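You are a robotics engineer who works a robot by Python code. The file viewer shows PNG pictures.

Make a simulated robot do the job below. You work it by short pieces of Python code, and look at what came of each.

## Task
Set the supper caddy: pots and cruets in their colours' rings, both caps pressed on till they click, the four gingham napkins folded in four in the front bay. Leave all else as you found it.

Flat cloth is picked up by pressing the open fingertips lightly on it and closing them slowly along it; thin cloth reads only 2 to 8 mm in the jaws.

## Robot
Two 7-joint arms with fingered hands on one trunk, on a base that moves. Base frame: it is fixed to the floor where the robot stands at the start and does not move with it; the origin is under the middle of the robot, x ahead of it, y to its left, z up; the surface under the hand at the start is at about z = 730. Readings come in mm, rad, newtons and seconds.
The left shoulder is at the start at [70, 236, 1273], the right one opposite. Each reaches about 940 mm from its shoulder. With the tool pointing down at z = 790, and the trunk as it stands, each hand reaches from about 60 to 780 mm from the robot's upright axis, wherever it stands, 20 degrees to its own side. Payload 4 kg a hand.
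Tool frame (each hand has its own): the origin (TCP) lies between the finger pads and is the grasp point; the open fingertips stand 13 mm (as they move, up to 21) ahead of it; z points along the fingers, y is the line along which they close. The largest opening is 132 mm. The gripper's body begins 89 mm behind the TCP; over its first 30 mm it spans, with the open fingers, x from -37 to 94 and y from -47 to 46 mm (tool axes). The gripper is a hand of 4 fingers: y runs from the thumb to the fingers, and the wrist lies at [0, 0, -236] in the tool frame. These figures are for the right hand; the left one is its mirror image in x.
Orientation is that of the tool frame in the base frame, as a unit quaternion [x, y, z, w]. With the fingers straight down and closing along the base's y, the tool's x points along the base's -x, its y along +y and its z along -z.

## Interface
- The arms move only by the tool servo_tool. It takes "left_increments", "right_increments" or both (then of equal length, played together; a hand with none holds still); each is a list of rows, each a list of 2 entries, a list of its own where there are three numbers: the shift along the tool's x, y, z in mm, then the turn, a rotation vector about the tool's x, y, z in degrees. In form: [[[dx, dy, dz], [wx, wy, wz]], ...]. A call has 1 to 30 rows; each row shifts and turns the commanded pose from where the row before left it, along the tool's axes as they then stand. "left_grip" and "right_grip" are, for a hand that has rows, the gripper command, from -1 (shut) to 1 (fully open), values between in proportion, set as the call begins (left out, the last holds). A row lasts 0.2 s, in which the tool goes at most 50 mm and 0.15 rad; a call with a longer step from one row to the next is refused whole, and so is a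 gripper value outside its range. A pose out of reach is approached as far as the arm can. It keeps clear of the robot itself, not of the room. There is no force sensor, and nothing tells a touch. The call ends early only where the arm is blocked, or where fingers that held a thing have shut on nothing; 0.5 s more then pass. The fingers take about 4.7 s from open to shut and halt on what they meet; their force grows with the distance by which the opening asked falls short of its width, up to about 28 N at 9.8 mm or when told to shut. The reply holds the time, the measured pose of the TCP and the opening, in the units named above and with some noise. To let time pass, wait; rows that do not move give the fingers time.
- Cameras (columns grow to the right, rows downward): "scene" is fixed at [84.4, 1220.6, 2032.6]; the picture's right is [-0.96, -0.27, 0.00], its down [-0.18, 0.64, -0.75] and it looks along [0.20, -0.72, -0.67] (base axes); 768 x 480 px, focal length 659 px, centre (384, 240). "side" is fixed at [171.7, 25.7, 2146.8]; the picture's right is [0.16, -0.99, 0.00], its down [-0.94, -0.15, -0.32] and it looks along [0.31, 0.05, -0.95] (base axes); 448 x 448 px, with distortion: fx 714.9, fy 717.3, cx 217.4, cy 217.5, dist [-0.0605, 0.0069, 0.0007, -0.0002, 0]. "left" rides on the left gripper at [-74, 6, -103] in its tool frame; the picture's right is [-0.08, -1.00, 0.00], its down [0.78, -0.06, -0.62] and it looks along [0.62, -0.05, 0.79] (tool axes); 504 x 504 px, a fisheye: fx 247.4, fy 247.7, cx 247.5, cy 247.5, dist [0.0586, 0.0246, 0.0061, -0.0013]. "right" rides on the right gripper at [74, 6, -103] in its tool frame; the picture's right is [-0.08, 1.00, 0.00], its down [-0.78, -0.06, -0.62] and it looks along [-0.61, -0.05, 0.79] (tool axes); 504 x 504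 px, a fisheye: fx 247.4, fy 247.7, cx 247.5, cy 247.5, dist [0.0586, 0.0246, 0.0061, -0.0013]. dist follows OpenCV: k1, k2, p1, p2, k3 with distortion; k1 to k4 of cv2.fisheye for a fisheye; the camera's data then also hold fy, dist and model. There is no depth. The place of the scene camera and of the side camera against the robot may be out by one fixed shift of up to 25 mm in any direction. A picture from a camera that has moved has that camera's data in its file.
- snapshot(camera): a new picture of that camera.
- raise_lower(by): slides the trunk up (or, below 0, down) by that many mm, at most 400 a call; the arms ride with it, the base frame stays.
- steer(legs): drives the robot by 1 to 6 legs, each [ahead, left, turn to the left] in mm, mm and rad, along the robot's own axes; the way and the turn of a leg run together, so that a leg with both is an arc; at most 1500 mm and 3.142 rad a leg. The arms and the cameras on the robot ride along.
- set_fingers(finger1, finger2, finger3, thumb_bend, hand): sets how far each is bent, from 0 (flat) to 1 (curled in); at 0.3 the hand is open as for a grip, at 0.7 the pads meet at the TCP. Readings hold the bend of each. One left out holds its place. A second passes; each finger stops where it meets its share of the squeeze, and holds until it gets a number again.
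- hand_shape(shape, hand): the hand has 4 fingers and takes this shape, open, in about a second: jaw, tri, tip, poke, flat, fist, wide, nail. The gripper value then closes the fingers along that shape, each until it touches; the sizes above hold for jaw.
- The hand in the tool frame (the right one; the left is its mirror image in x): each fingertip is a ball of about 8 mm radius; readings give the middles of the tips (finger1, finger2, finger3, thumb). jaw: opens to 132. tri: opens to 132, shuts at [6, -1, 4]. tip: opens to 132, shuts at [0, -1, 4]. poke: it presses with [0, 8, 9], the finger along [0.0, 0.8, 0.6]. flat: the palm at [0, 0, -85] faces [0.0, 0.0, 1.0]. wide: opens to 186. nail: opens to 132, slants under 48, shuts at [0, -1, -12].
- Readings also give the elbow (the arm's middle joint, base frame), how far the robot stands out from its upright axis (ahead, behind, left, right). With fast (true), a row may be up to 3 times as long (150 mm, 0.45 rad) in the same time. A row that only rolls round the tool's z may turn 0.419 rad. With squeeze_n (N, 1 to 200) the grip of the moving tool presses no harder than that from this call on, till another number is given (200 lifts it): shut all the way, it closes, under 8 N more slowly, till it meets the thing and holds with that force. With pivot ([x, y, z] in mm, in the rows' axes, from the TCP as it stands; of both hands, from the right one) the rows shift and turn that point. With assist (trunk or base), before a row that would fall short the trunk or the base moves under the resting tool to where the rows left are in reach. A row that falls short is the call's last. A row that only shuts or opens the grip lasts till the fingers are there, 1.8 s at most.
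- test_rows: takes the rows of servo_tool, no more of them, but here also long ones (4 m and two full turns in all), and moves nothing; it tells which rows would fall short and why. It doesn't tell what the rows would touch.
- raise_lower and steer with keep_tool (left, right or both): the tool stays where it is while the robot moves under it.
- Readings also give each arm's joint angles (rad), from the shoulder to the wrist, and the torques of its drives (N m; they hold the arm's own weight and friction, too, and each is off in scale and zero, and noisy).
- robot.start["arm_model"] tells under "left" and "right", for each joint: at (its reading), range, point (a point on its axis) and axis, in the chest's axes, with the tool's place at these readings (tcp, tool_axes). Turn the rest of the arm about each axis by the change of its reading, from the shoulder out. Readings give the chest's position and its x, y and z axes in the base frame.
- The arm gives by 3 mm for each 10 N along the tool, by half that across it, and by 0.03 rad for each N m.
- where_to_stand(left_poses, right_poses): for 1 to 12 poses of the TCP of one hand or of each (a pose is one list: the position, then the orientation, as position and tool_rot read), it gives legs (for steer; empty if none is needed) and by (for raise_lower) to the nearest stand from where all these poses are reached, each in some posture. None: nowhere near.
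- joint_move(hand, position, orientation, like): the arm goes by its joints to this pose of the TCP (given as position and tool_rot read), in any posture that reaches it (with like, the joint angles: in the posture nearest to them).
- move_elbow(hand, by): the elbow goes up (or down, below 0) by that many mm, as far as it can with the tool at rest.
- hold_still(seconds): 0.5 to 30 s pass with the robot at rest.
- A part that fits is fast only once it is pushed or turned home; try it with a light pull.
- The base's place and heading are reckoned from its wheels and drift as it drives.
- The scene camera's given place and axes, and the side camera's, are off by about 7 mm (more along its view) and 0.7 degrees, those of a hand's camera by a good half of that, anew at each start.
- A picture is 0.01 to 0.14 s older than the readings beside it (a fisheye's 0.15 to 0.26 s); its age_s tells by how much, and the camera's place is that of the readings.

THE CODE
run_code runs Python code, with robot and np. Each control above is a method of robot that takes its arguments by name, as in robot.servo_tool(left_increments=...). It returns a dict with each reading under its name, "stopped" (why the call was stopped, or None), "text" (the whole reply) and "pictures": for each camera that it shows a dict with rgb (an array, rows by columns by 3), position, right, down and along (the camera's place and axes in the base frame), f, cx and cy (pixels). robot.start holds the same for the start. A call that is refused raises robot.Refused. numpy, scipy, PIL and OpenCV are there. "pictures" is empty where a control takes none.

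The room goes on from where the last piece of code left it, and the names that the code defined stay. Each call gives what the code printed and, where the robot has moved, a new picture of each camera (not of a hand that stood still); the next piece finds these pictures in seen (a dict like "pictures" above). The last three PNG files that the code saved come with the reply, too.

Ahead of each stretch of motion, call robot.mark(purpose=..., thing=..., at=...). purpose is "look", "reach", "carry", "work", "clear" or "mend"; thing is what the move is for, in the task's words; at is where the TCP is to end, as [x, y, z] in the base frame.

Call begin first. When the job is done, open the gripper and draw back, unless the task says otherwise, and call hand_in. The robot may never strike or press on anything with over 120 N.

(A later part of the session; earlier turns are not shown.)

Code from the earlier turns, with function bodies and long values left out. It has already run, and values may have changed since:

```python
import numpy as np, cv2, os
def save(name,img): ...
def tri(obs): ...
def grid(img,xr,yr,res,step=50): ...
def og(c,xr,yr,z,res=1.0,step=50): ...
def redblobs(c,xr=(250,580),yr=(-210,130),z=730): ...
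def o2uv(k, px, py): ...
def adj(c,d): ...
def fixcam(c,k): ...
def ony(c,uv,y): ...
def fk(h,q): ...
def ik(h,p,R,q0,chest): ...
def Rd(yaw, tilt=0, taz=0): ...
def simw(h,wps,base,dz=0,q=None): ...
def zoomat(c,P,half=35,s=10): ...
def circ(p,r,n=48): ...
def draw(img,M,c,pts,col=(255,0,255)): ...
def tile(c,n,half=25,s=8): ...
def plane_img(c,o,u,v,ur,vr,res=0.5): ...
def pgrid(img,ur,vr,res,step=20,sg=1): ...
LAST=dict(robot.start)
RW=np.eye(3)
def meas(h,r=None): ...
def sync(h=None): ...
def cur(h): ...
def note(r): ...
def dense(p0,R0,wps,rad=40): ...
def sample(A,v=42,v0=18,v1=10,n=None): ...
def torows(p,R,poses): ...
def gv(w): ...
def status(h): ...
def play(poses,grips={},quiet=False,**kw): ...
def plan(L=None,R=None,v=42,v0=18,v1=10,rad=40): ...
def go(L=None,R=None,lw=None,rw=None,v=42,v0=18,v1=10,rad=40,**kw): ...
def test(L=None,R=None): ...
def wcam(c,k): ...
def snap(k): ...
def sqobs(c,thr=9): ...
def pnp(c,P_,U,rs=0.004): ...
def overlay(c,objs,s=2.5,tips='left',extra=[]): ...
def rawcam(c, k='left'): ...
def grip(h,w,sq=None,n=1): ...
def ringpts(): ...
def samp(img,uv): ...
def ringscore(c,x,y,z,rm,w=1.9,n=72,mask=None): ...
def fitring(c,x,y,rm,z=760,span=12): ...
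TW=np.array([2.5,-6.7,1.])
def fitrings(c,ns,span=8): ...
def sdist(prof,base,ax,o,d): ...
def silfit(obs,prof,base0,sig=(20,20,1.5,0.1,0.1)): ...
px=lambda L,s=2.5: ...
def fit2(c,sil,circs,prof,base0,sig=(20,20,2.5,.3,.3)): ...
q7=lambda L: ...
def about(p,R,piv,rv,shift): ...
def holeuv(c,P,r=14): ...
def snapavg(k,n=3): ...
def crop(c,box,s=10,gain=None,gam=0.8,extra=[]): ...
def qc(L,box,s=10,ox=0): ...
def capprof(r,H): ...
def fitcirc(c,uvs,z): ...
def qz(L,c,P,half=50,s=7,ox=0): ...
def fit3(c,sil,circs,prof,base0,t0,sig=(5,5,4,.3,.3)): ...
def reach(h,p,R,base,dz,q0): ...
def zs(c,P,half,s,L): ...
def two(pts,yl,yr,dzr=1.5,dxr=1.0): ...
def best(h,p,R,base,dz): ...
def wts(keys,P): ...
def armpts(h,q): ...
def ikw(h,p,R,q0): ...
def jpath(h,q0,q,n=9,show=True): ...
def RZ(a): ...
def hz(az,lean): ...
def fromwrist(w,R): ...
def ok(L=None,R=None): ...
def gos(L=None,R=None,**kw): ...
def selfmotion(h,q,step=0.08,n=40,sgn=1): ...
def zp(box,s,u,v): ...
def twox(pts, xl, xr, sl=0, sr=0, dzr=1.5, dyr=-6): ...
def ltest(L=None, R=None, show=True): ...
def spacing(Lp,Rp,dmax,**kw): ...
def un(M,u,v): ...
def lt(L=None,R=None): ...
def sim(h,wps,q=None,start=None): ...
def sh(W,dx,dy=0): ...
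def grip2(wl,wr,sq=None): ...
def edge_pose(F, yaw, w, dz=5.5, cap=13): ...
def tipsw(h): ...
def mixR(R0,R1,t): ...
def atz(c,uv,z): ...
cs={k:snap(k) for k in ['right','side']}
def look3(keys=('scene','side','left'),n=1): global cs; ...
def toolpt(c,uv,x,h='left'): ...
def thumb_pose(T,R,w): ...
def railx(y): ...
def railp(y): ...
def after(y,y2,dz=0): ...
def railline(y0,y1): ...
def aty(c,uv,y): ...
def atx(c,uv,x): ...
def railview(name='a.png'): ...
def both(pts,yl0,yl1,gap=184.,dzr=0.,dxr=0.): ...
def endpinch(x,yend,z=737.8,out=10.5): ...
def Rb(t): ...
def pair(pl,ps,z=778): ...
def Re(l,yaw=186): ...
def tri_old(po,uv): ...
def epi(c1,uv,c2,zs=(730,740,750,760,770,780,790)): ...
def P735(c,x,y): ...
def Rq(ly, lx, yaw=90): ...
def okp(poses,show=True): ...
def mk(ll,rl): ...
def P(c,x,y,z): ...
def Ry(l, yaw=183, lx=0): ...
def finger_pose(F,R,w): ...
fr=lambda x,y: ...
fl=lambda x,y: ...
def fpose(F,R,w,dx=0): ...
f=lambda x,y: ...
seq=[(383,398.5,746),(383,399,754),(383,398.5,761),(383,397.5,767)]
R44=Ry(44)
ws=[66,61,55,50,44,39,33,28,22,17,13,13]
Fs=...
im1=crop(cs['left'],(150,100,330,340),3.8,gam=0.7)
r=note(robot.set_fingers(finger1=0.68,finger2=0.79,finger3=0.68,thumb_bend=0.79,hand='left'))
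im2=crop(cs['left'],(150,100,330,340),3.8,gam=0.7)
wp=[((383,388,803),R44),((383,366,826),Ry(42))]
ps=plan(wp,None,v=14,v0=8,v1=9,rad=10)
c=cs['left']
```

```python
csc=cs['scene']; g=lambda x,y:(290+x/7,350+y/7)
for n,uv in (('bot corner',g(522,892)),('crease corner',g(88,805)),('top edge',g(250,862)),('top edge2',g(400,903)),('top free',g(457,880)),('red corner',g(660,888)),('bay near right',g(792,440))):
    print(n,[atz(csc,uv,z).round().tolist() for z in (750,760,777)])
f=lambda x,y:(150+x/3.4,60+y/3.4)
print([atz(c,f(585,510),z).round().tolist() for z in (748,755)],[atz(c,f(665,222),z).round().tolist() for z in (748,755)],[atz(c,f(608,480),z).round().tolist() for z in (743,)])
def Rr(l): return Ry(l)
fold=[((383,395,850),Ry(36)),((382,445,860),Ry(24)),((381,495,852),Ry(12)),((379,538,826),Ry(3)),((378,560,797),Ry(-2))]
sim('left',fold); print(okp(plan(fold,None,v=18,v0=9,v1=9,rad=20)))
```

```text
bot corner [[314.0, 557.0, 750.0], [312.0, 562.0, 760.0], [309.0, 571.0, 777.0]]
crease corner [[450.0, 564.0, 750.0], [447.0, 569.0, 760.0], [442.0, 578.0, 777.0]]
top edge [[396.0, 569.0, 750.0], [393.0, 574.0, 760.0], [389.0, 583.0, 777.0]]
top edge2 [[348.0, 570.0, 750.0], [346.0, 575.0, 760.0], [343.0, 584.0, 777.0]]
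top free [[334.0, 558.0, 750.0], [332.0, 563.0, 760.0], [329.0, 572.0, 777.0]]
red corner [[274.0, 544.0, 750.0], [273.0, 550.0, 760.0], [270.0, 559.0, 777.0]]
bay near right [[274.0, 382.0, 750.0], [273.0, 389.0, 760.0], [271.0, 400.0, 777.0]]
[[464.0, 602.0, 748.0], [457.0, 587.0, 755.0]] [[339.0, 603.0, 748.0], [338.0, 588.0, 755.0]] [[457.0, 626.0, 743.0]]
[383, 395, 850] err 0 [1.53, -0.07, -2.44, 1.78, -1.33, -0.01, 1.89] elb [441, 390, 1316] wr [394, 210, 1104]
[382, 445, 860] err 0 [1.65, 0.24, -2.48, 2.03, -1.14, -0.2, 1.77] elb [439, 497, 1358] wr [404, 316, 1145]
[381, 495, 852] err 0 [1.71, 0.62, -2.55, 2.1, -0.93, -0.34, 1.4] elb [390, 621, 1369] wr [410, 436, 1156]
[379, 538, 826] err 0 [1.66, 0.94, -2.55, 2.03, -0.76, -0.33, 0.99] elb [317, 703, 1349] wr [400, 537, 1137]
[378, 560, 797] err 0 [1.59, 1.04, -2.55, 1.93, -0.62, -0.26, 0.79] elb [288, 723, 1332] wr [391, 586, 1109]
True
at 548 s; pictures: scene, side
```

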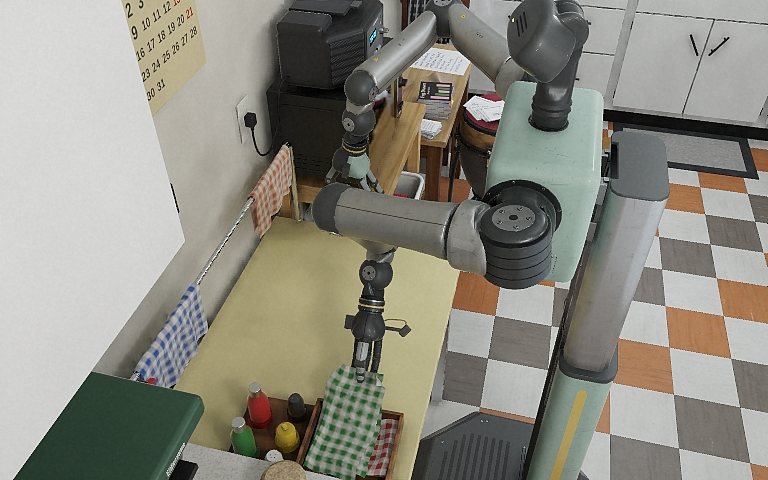

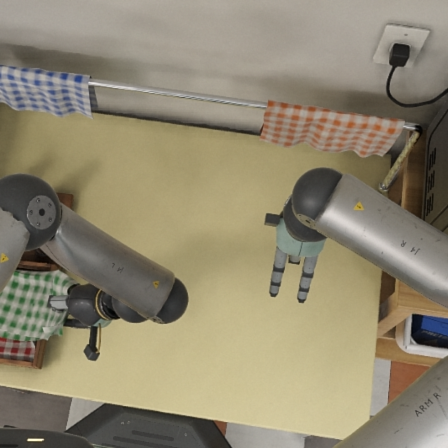

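```python
fold=[((383,392,848),Ry(36)),((382,438,859),Ry(24)),((381,487,850),Ry(12)),((380,527,826),Ry(3)),((379,547,800),Ry(-2))]
ps=plan(fold,None,v=18,v0=9,v1=9,rad=20); assert okp(ps); play(ps); tipsw('left')
look3(('left','scene','side'),3); c=cs['left']; print(c['position'])
save('a.png',og(c,(270,470),(400,620),765,res=0.22,step=20)); save('b.png',crop(cs['scene'],(290,370,420,480),7)); save('c.png',crop(c,(20,20,420,360),2.6))
```

```text
left at [377.7 547.1 799.8] off cmd [-1.3  0.1 -0.2] ang 0.5 w 12.8 bend [0.68, 0.67, 0.68, 0.73] q [1.32, 1.14, -2.14, 1.96, -0.8, -0.35, 0.74] elb [251.0, 748.0, 1296.0] t 552.3
tool [ 0.4 14.8  4.3] [ 0.  -4.2  0.1] world F [379.  532.2 796. ] T [377.5 551.3 799.6]
[306.4 541.6 903. ]
at 552 s; pictures: scene, left, side, a.png, b.png, c.png
```

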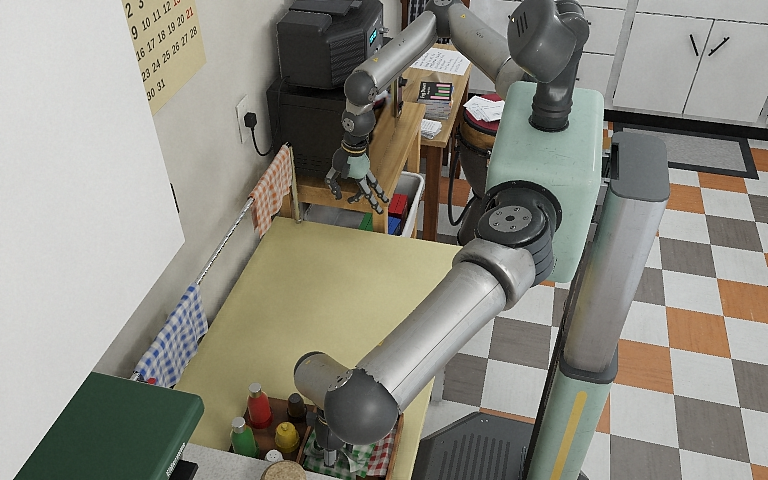

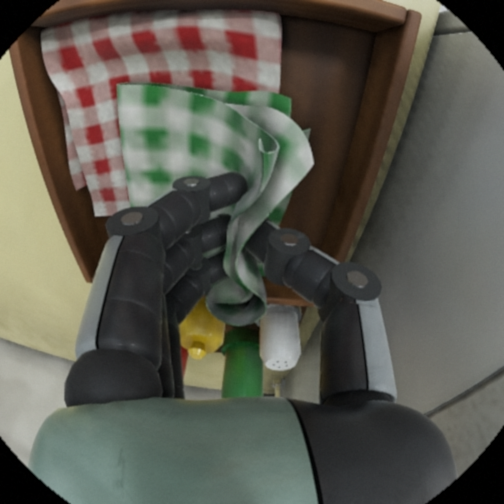

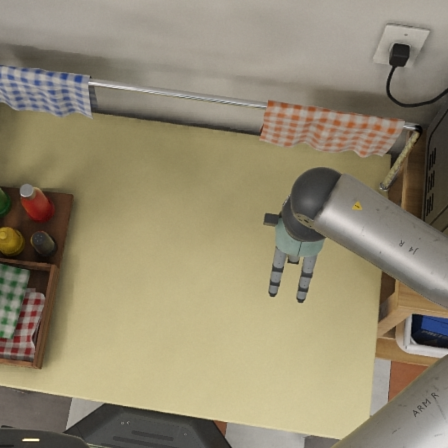

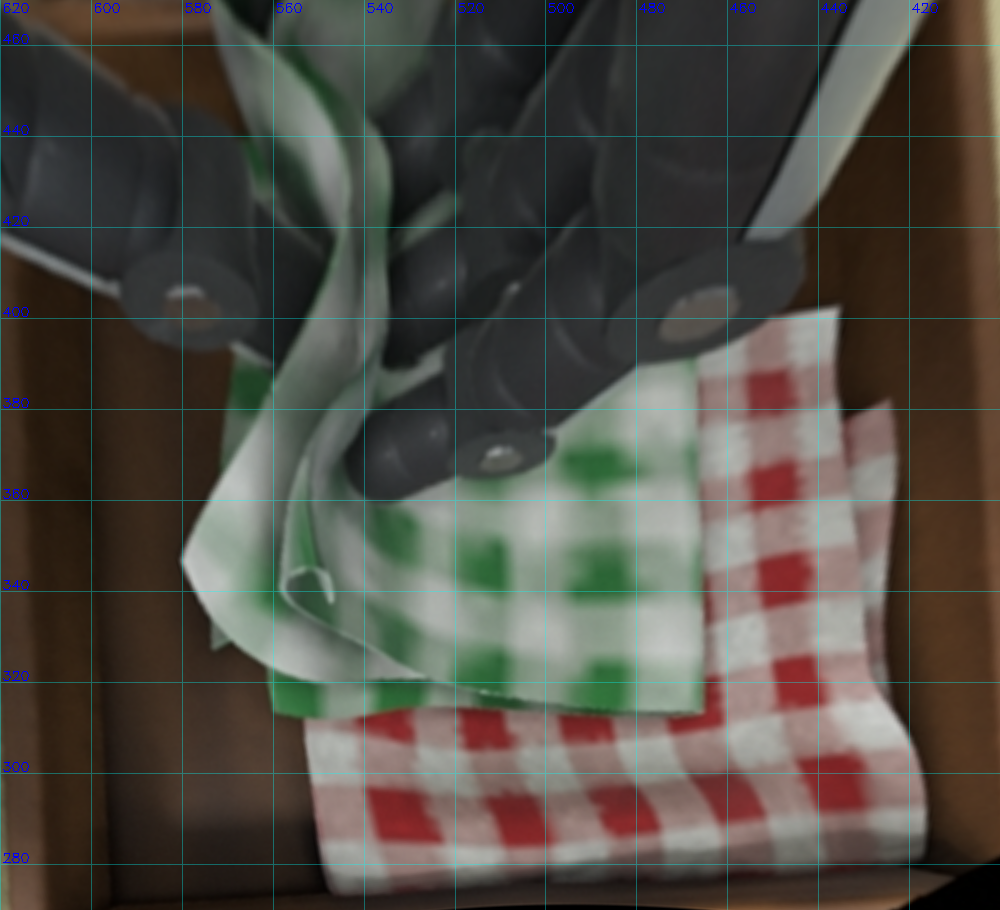

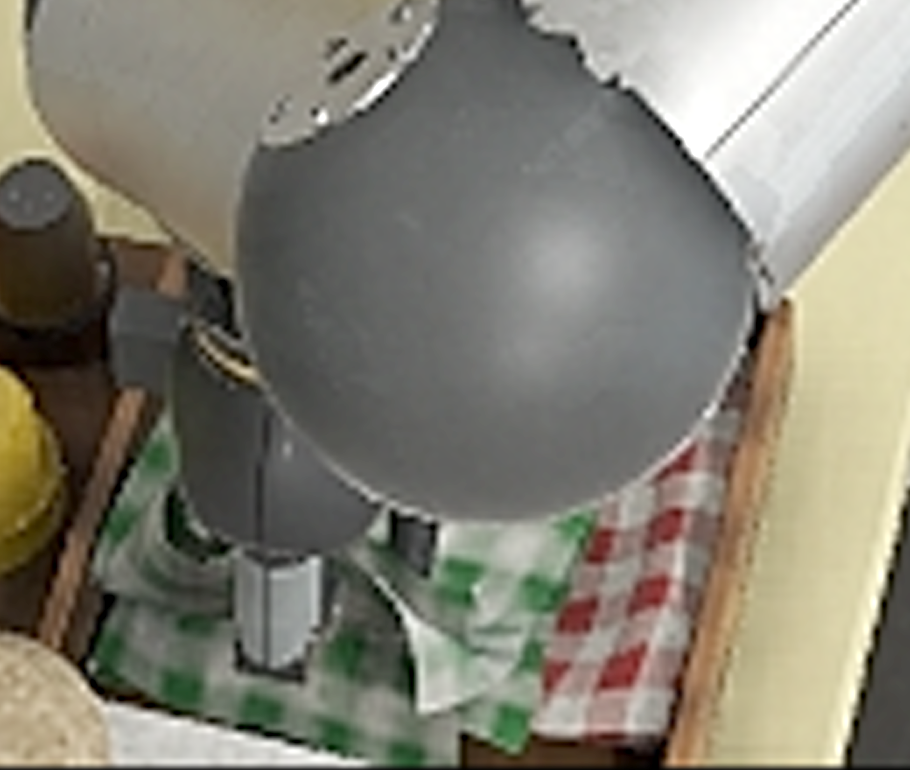

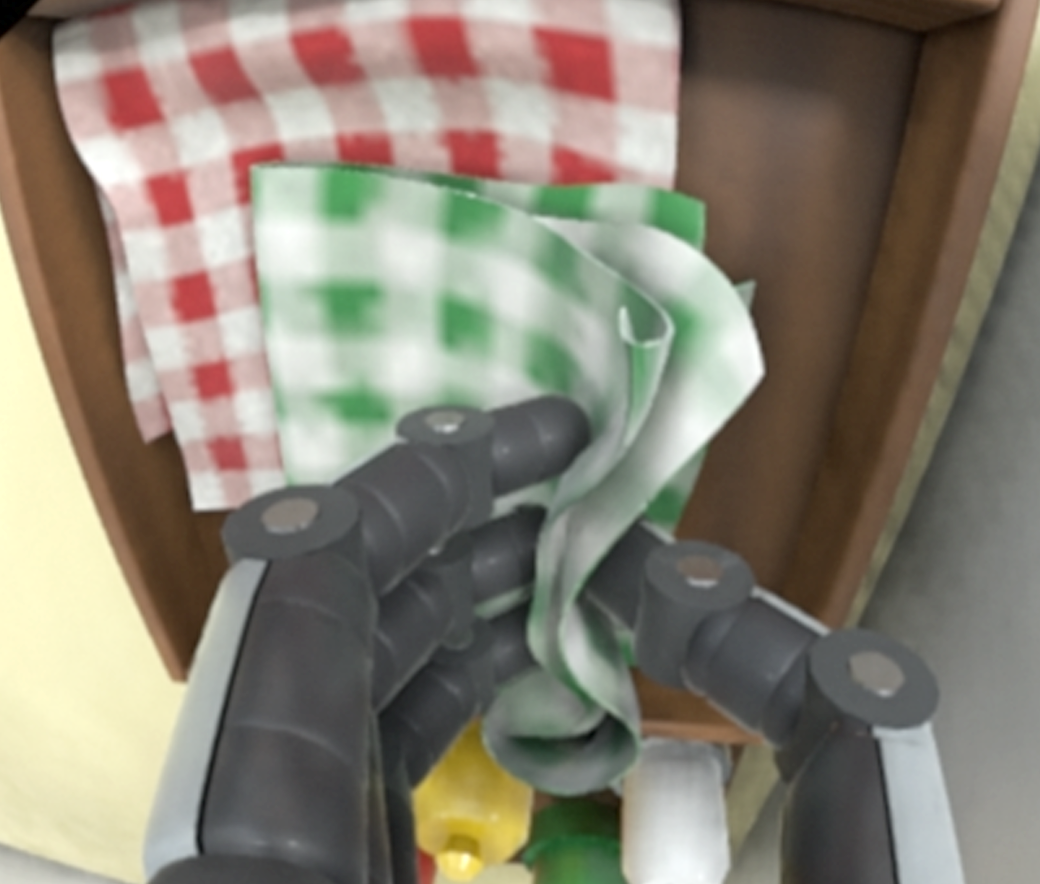

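```python
ps=plan([((378,553,788),Ry(-9)),((378,556,780),Ry(-14))],None,v=9,v0=7,v1=6,rad=6); assert okp(ps); play(ps)
robot.mark(purpose='clear',thing='green napkin',at=[378,560,830])
grip('left',24)
look3(('left',),2); im1=crop(cs['left'],(60,40,380,360),2.4)
ps=plan([((378,562,792),Ry(-12)),((378,562,815),Ry(-5))],None,v=12,v0=7,v1=9,rad=6); assert okp(ps); play(ps)
look3(('left','scene'),3); c=cs['left']
save('a.png',np.hstack([im1,crop(c,(60,40,380,360),2.4)])); save('b.png',og(c,(270,470),(400,620),765,res=0.22,step=20))
```

```text
left at [377.1 556.4 779.9] off cmd [-0.9  0.4 -0.1] ang 0.4 w 12.8 bend [0.68, 0.67, 0.68, 0.73] q [1.24, 1.23, -2.13, 1.83, -0.6, -0.1, 0.52] elb [220.0, 762.0, 1293.0] t 554.3
left grip -> 24.0 [0.63, 0.63, 0.63, 0.63] None t 555.3
left at [376.9 562.5 814.8] off cmd [-1.1  0.5 -0.2] ang 0.4 w 23.2 bend [0.63, 0.63, 0.63, 0.63] q [1.33, 1.24, -2.1, 1.96, -0.81, -0.28, 0.65] elb [224.0, 763.0, 1305.0] t 556.7
at 557 s; pictures: scene, left, side, a.png, b.png
```

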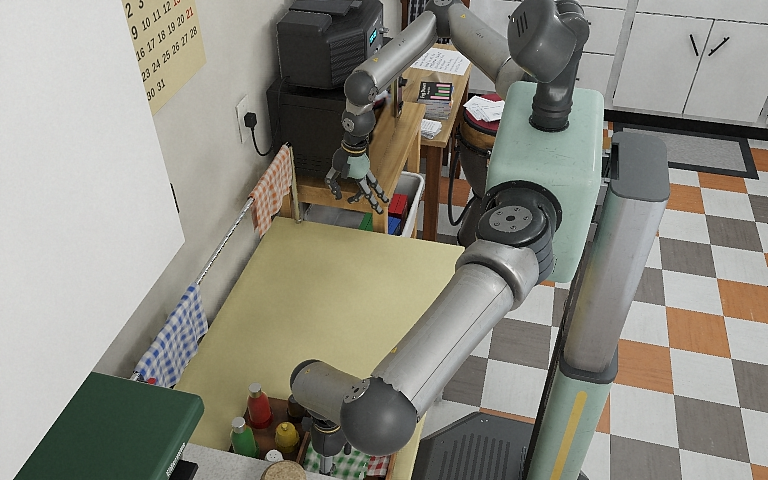

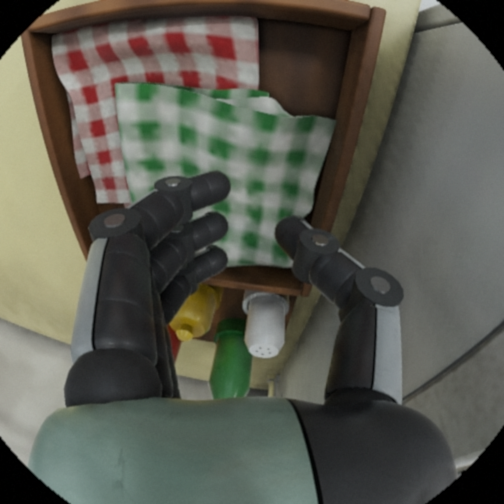

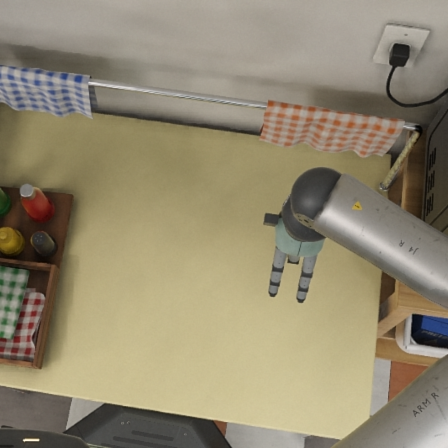

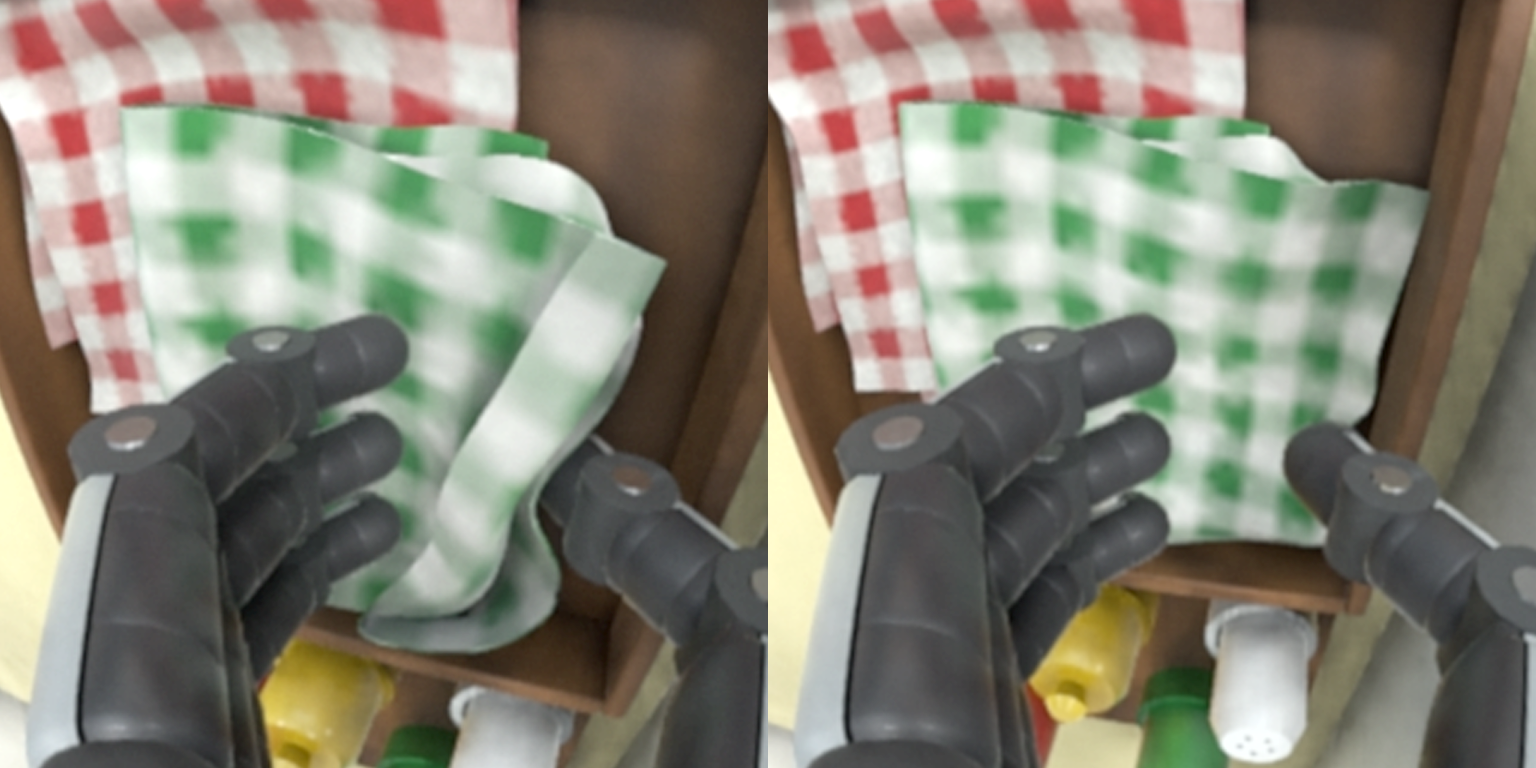

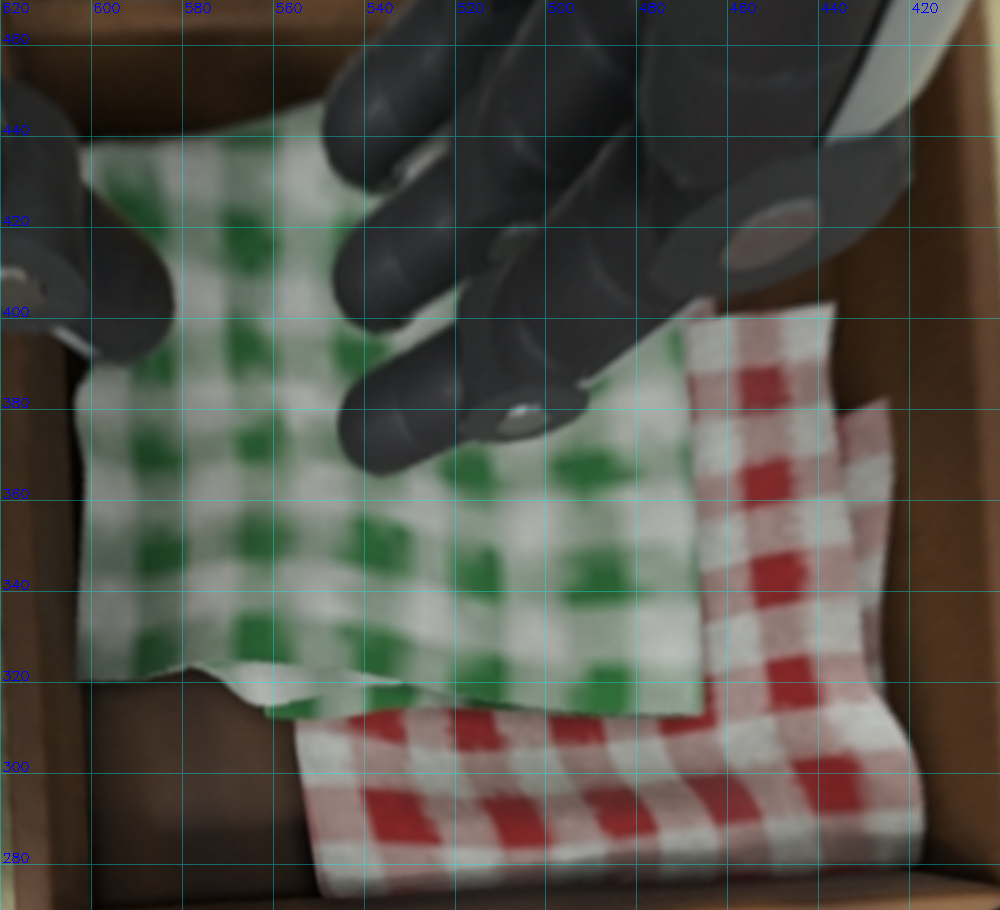

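```python
robot.mark(purpose='work',thing='green napkin (even the top leaf)',at=[378,505,776])
R12=Ry(12)
ps=plan([fpose((378,515,800),R12,24),fpose((378,508,767),R12,24)],None,v=20,v0=10,v1=6,rad=15); assert okp(ps); play(ps); print(LAST['left_fingertips']); tipsw('left')
look3(('left',),2); c=cs['left']; im1=og(c,(280,460),(420,620),762,res=0.28,step=20)
ps={'left':[fpose((378,y,766),R12,24) for y in (506,501,496,491,486)]}; play(ps); print(LAST['left_fingertips']); tipsw('left')
look3(('left',),2); c=cs['left']; im2=og(c,(280,460),(420,620),762,res=0.28,step=20)
save('a.png',np.hstack([im1,im2]))
```

```text
left at [375.8 526.2 775.9] off cmd [-1.2 -0.3 -0.1] ang 0.2 w 23.2 bend [0.63, 0.63, 0.63, 0.63] q [1.26, 0.86, -2.14, 1.9, -1.04, -0.55, 1.09] elb [324.0, 688.0, 1261.0] t 558.5
[[-22.7, 20.0, 4.6], [0.3, 20.1, 6.1], [23.2, 19.7, 5.4], [0.0, -21.1, 3.6]]
tool [ 0.3 20.1  6.1] [  0.  -21.1   3.6] world F [377.1 507.8 765.8] T [374.6 547.6 776.7]
left at [376.1 503.7 774.5] off cmd [-0.9 -0.8 -0.5] ang 0.3 w 23.2 bend [0.63, 0.63, 0.63, 0.63] q [1.26, 0.79, -2.15, 1.9, -1.06, -0.55, 1.16] elb [339.0, 671.0, 1256.0] t 560.4
[[-22.7, 20.0, 4.6], [0.3, 20.1, 6.1], [23.2, 19.7, 5.4], [0.0, -21.1, 3.6]]
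tool [ 0.3 20.1  6.1] [  0.  -21.1   3.6] world F [377.4 485.3 764.4] T [375.  525.1 775.3]
at 560 s; pictures: scene, left, side, a.png
```

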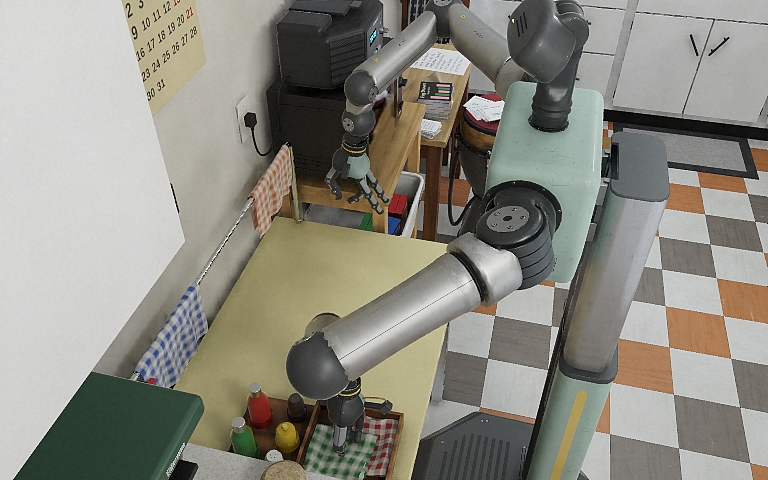

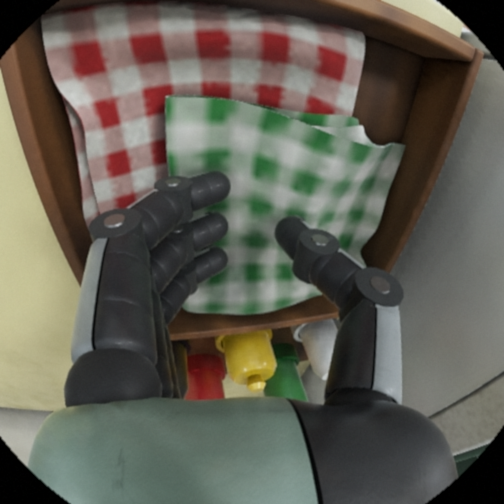

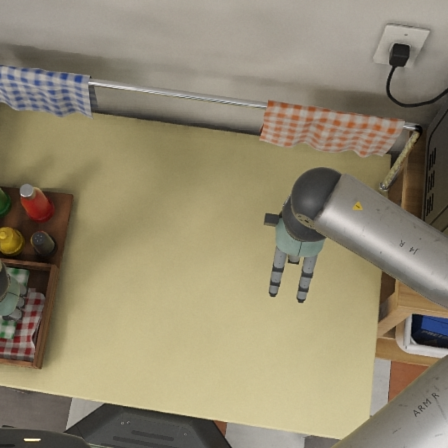

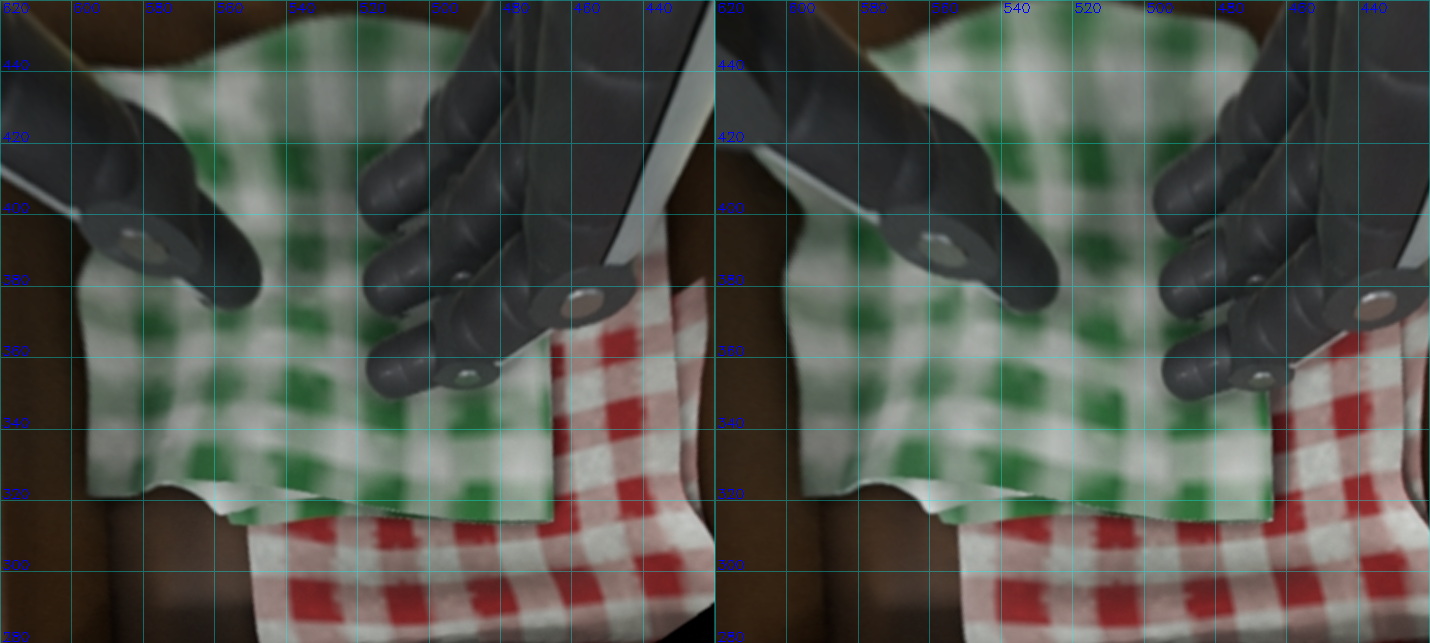

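```python
ps={'left':[fpose((378,486,z),R12,24) for z in (763.5,761.5)]}; play(ps); print(LAST['left_fingertips']); tipsw('left')
ps={'left':[fpose((378,y,761.3),R12,24) for y in (482,477,472,467)]}; play(ps); print(LAST['left_fingertips']); tipsw('left')
look3(('left',),2); c=cs['left']; im2=og(c,(280,460),(420,620),762,res=0.22,step=20)
save('a.png',im2)
```

```text
left at [376.  504.5 769.9] off cmd [-1.   0.  -0.6] ang 0.3 w 23.2 bend [0.63, 0.63, 0.63, 0.63] q [1.25, 0.79, -2.15, 1.88, -1.04, -0.55, 1.15] elb [338.0, 671.0, 1253.0] t 561.3
[[-22.7, 20.0, 4.6], [-0.3, 20.2, 5.1], [23.2, 19.7, 5.4], [0.0, -21.1, 3.6]]
tool [-0.3 20.2  5.1] [  0.  -21.1   3.6] world F [376.7 485.8 760.7] T [374.9 525.9 770.7]
left at [376.3 485.3 770. ] off cmd [-0.7 -0.2 -0.3] ang 0.3 w 23.6 bend [0.63, 0.63, 0.63, 0.63] q [1.24, 0.74, -2.13, 1.88, -1.08, -0.55, 1.2] elb [348.0, 657.0, 1247.0] t 562.4
[[-22.7, 20.0, 4.6], [-0.3, 20.2, 5.1], [22.6, 18.8, 4.7], [0.0, -21.1, 3.6]]
tool [-0.3 20.2  5.1] [  0.  -21.1   3.6] world F [377.1 466.6 760.8] T [375.1 506.7 770.8]
at 563 s; pictures: scene, left, side, a.png
```

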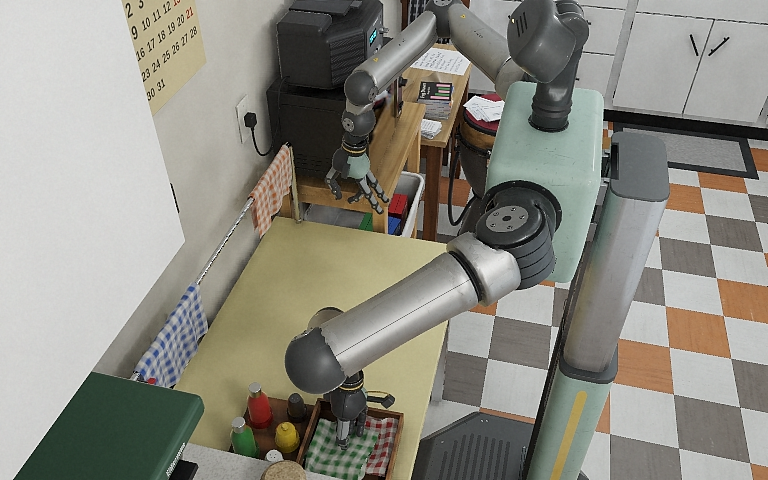

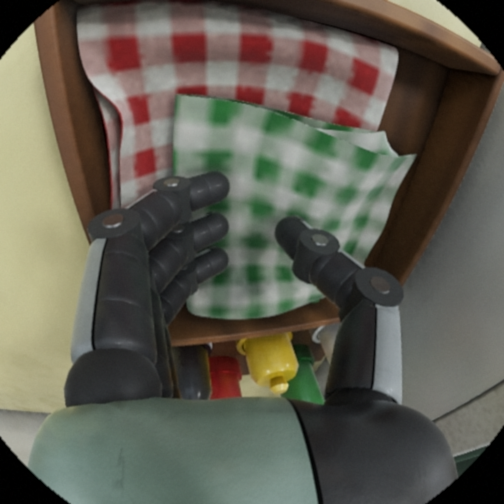

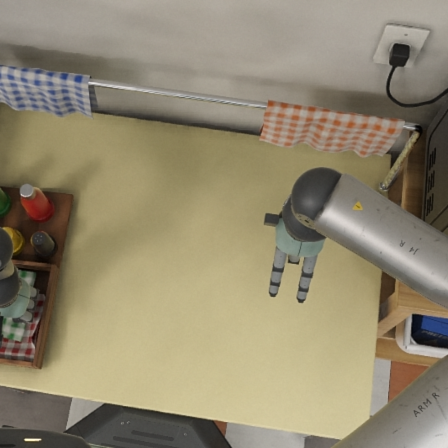

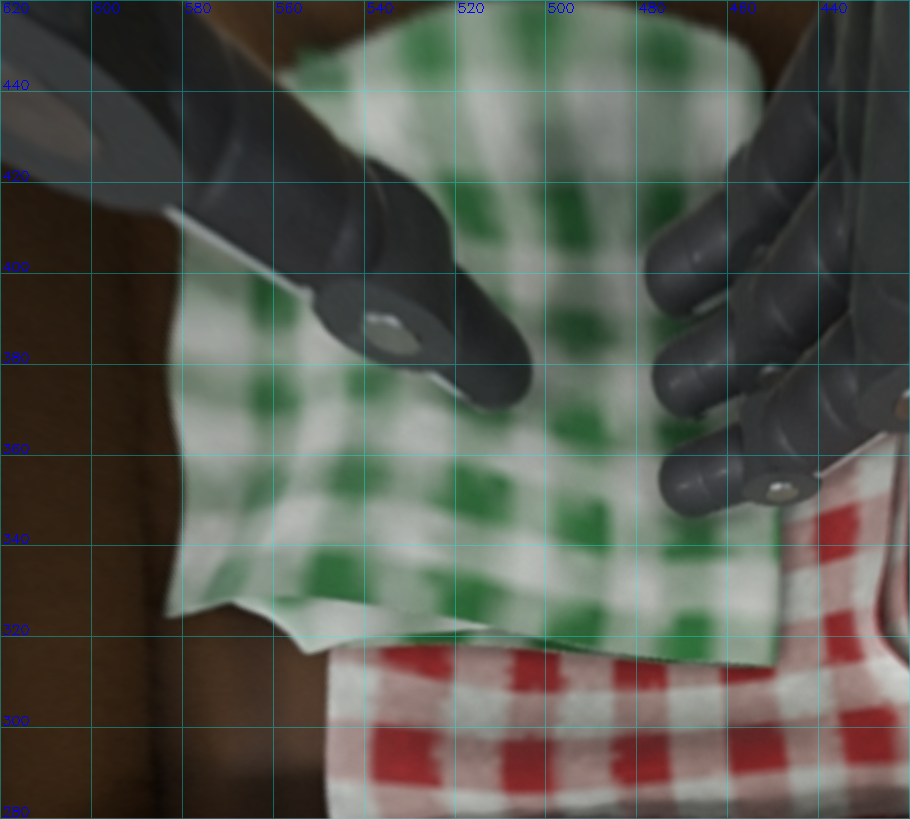

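```python
robot.mark(purpose='clear',thing='green napkin',at=[430,400,930])
p,R=cur('left')
ps=plan([(p+np.array([0,2,25]),R),((395,470,880),mixR(R,Rd(90,15,0),0.4)),((450,370,960),Rd(90,15,0))],None,v=42,v0=9,v1=20,rad=25); assert okp(ps); play(ps)
look3(('left','right','scene','side'),3)
save('a.png',og(cs['scene'],(260,480),(400,620),762,res=0.25,step=20))
save('b.png',crop(cs['left'],(0,0,504,504),2))
print(TW,RW)
```

```text
left at [449.  370.2 960. ] off cmd [-1.   0.2  0. ] ang 0.2 w 23.6 bend [0.63, 0.63, 0.63, 0.63] q [1.66, 0.68, -2.02, 2.29, -1.22, -0.46, -0.02] elb [381.0, 641.0, 1365.0] t 566.2
[ 2.5 -6.7  1. ] [[1. 0. 0.]
 [0. 1. 0.]
 [0. 0. 1.]]
at 566 s; pictures: scene, left, side, a.png, b.png
```

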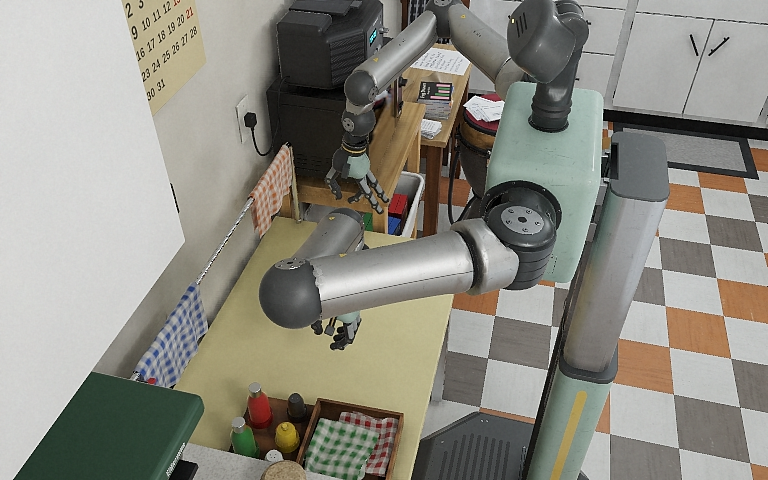

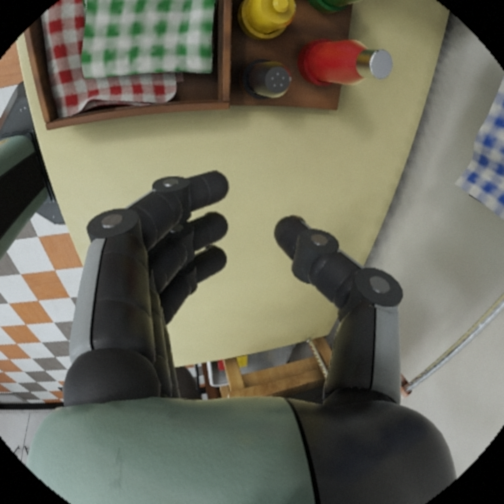

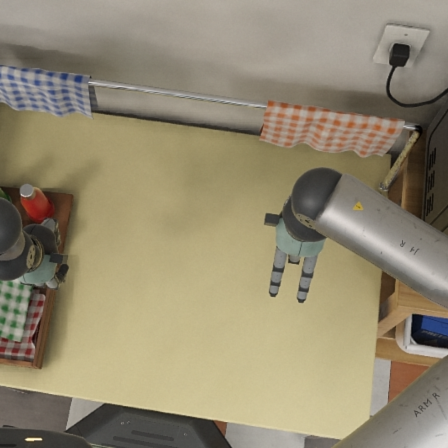

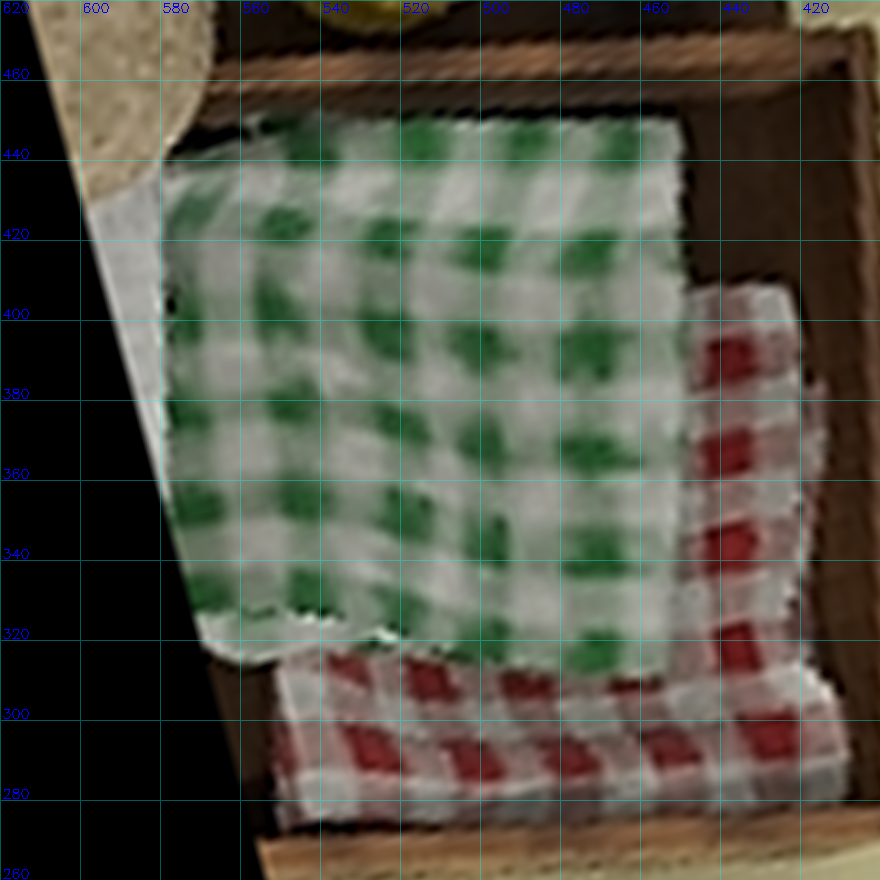

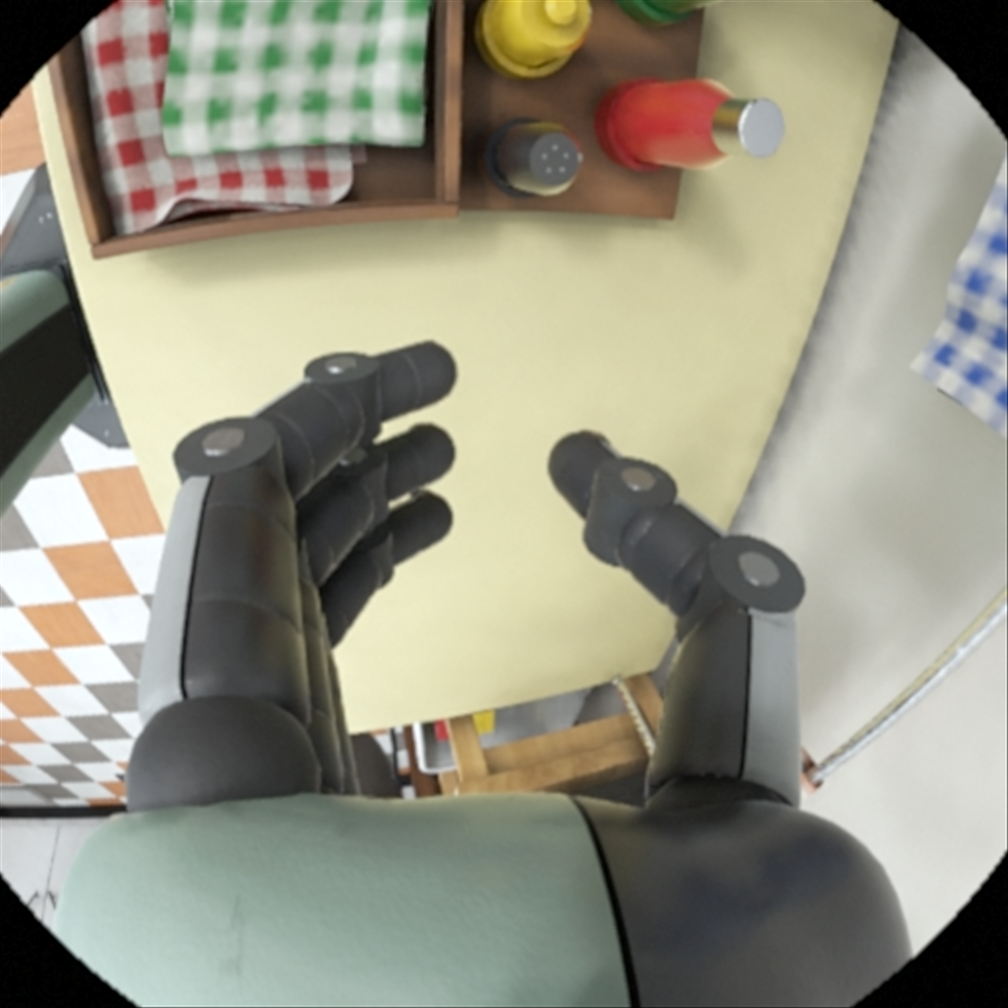

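```python
save('a.png',crop(cs['side'],(245,85,435,200),6))
save('b.png',crop(cs['scene'],(235,130,315,250),9))
save('c.png',crop(cs['right'],(0,20,160,340),3.4))
for y in (-200,-155,14,45): print(y,railp(y))
csd=cs['side']
for uv in ((267,102),(404,121),(261,140),(384,156),(419,128)):
    print(uv,atz(csd,uv,1026).round(),atx(csd,uv,757).round())
for by in (20,80):
    dy=204-by; print('base y',by)
    sim('left',[((600,14+dy,1080),Rd(90,22,0)),((767,14+dy,1022),Rd(90,22,0))]); sim('right',[((600,-155+dy,1080),Rd(90,22,0)),((770,-158+dy,1022),Rd(90,22,0))])
```

```text
-200 [ 762.6 -200.  1017. ]
-155 [ 761.4 -155.  1017. ]
14 [ 757.   14. 1017.]
45 [ 756.2   45.  1017. ]
(267, 102) [ 762.   49. 1026.] [ 757.   49. 1035.]
(404, 121) [ 767. -191. 1026.] [ 757. -187. 1045.]
(261, 140) [ 688.   48. 1026.] [757.  50. 877.]
(384, 156) [ 695. -162. 1026.] [ 757. -186.  894.]
(419, 128) [ 758. -217. 1026.] [ 757. -217. 1029.]
base y 20
[600, 198, 1080] err 0 [1.82, 0.19, -1.82, 1.71, -1.31, -0.17, -0.06] elb [434, 468, 1433] wr [494, 199, 1376]
[767, 198, 1022] err 0 [1.67, -0.07, -2.02, 0.84, -1.07, 0.06, -0.58] elb [441, 379, 1374] wr [646, 196, 1312]
[600, 29, 1080] err 0 [1.93, 0.64, -1.98, 1.97, -1.19, -0.18, -0.27] elb [380, -222, 1446] wr [495, 25, 1376]
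[770, 26, 1022] err 0 [1.74, 0.35, -2.07, 1.18, -0.97, 0.02, -0.68] elb [432, -131, 1395] wr [651, 27, 1314]
base y 80
[600, 138, 1080] err 0 [1.81, 0.02, -1.81, 1.56, -1.33, -0.14, -0.04] elb [436, 409, 1430] wr [492, 138, 1375]
[767, 138, 1022] err 0 [1.63, -0.31, -2.13, 0.54, -1.06, 0.2, -0.58] elb [420, 302, 1357] wr [637, 129, 1307]
[600, -31, 1080] err 0 [1.95, 0.8, -2.01, 2.0, -1.17, -0.18, -0.41] elb [346, -268, 1439] wr [494, -37, 1376]
[770, -34, 1022] err 0 [1.74, 0.47, -2.07, 1.2, -0.95, 0.03, -0.78] elb [418, -170, 1395] wr [651, -33, 1313]
at 566 s; pictures: a.png, b.png, c.png
```

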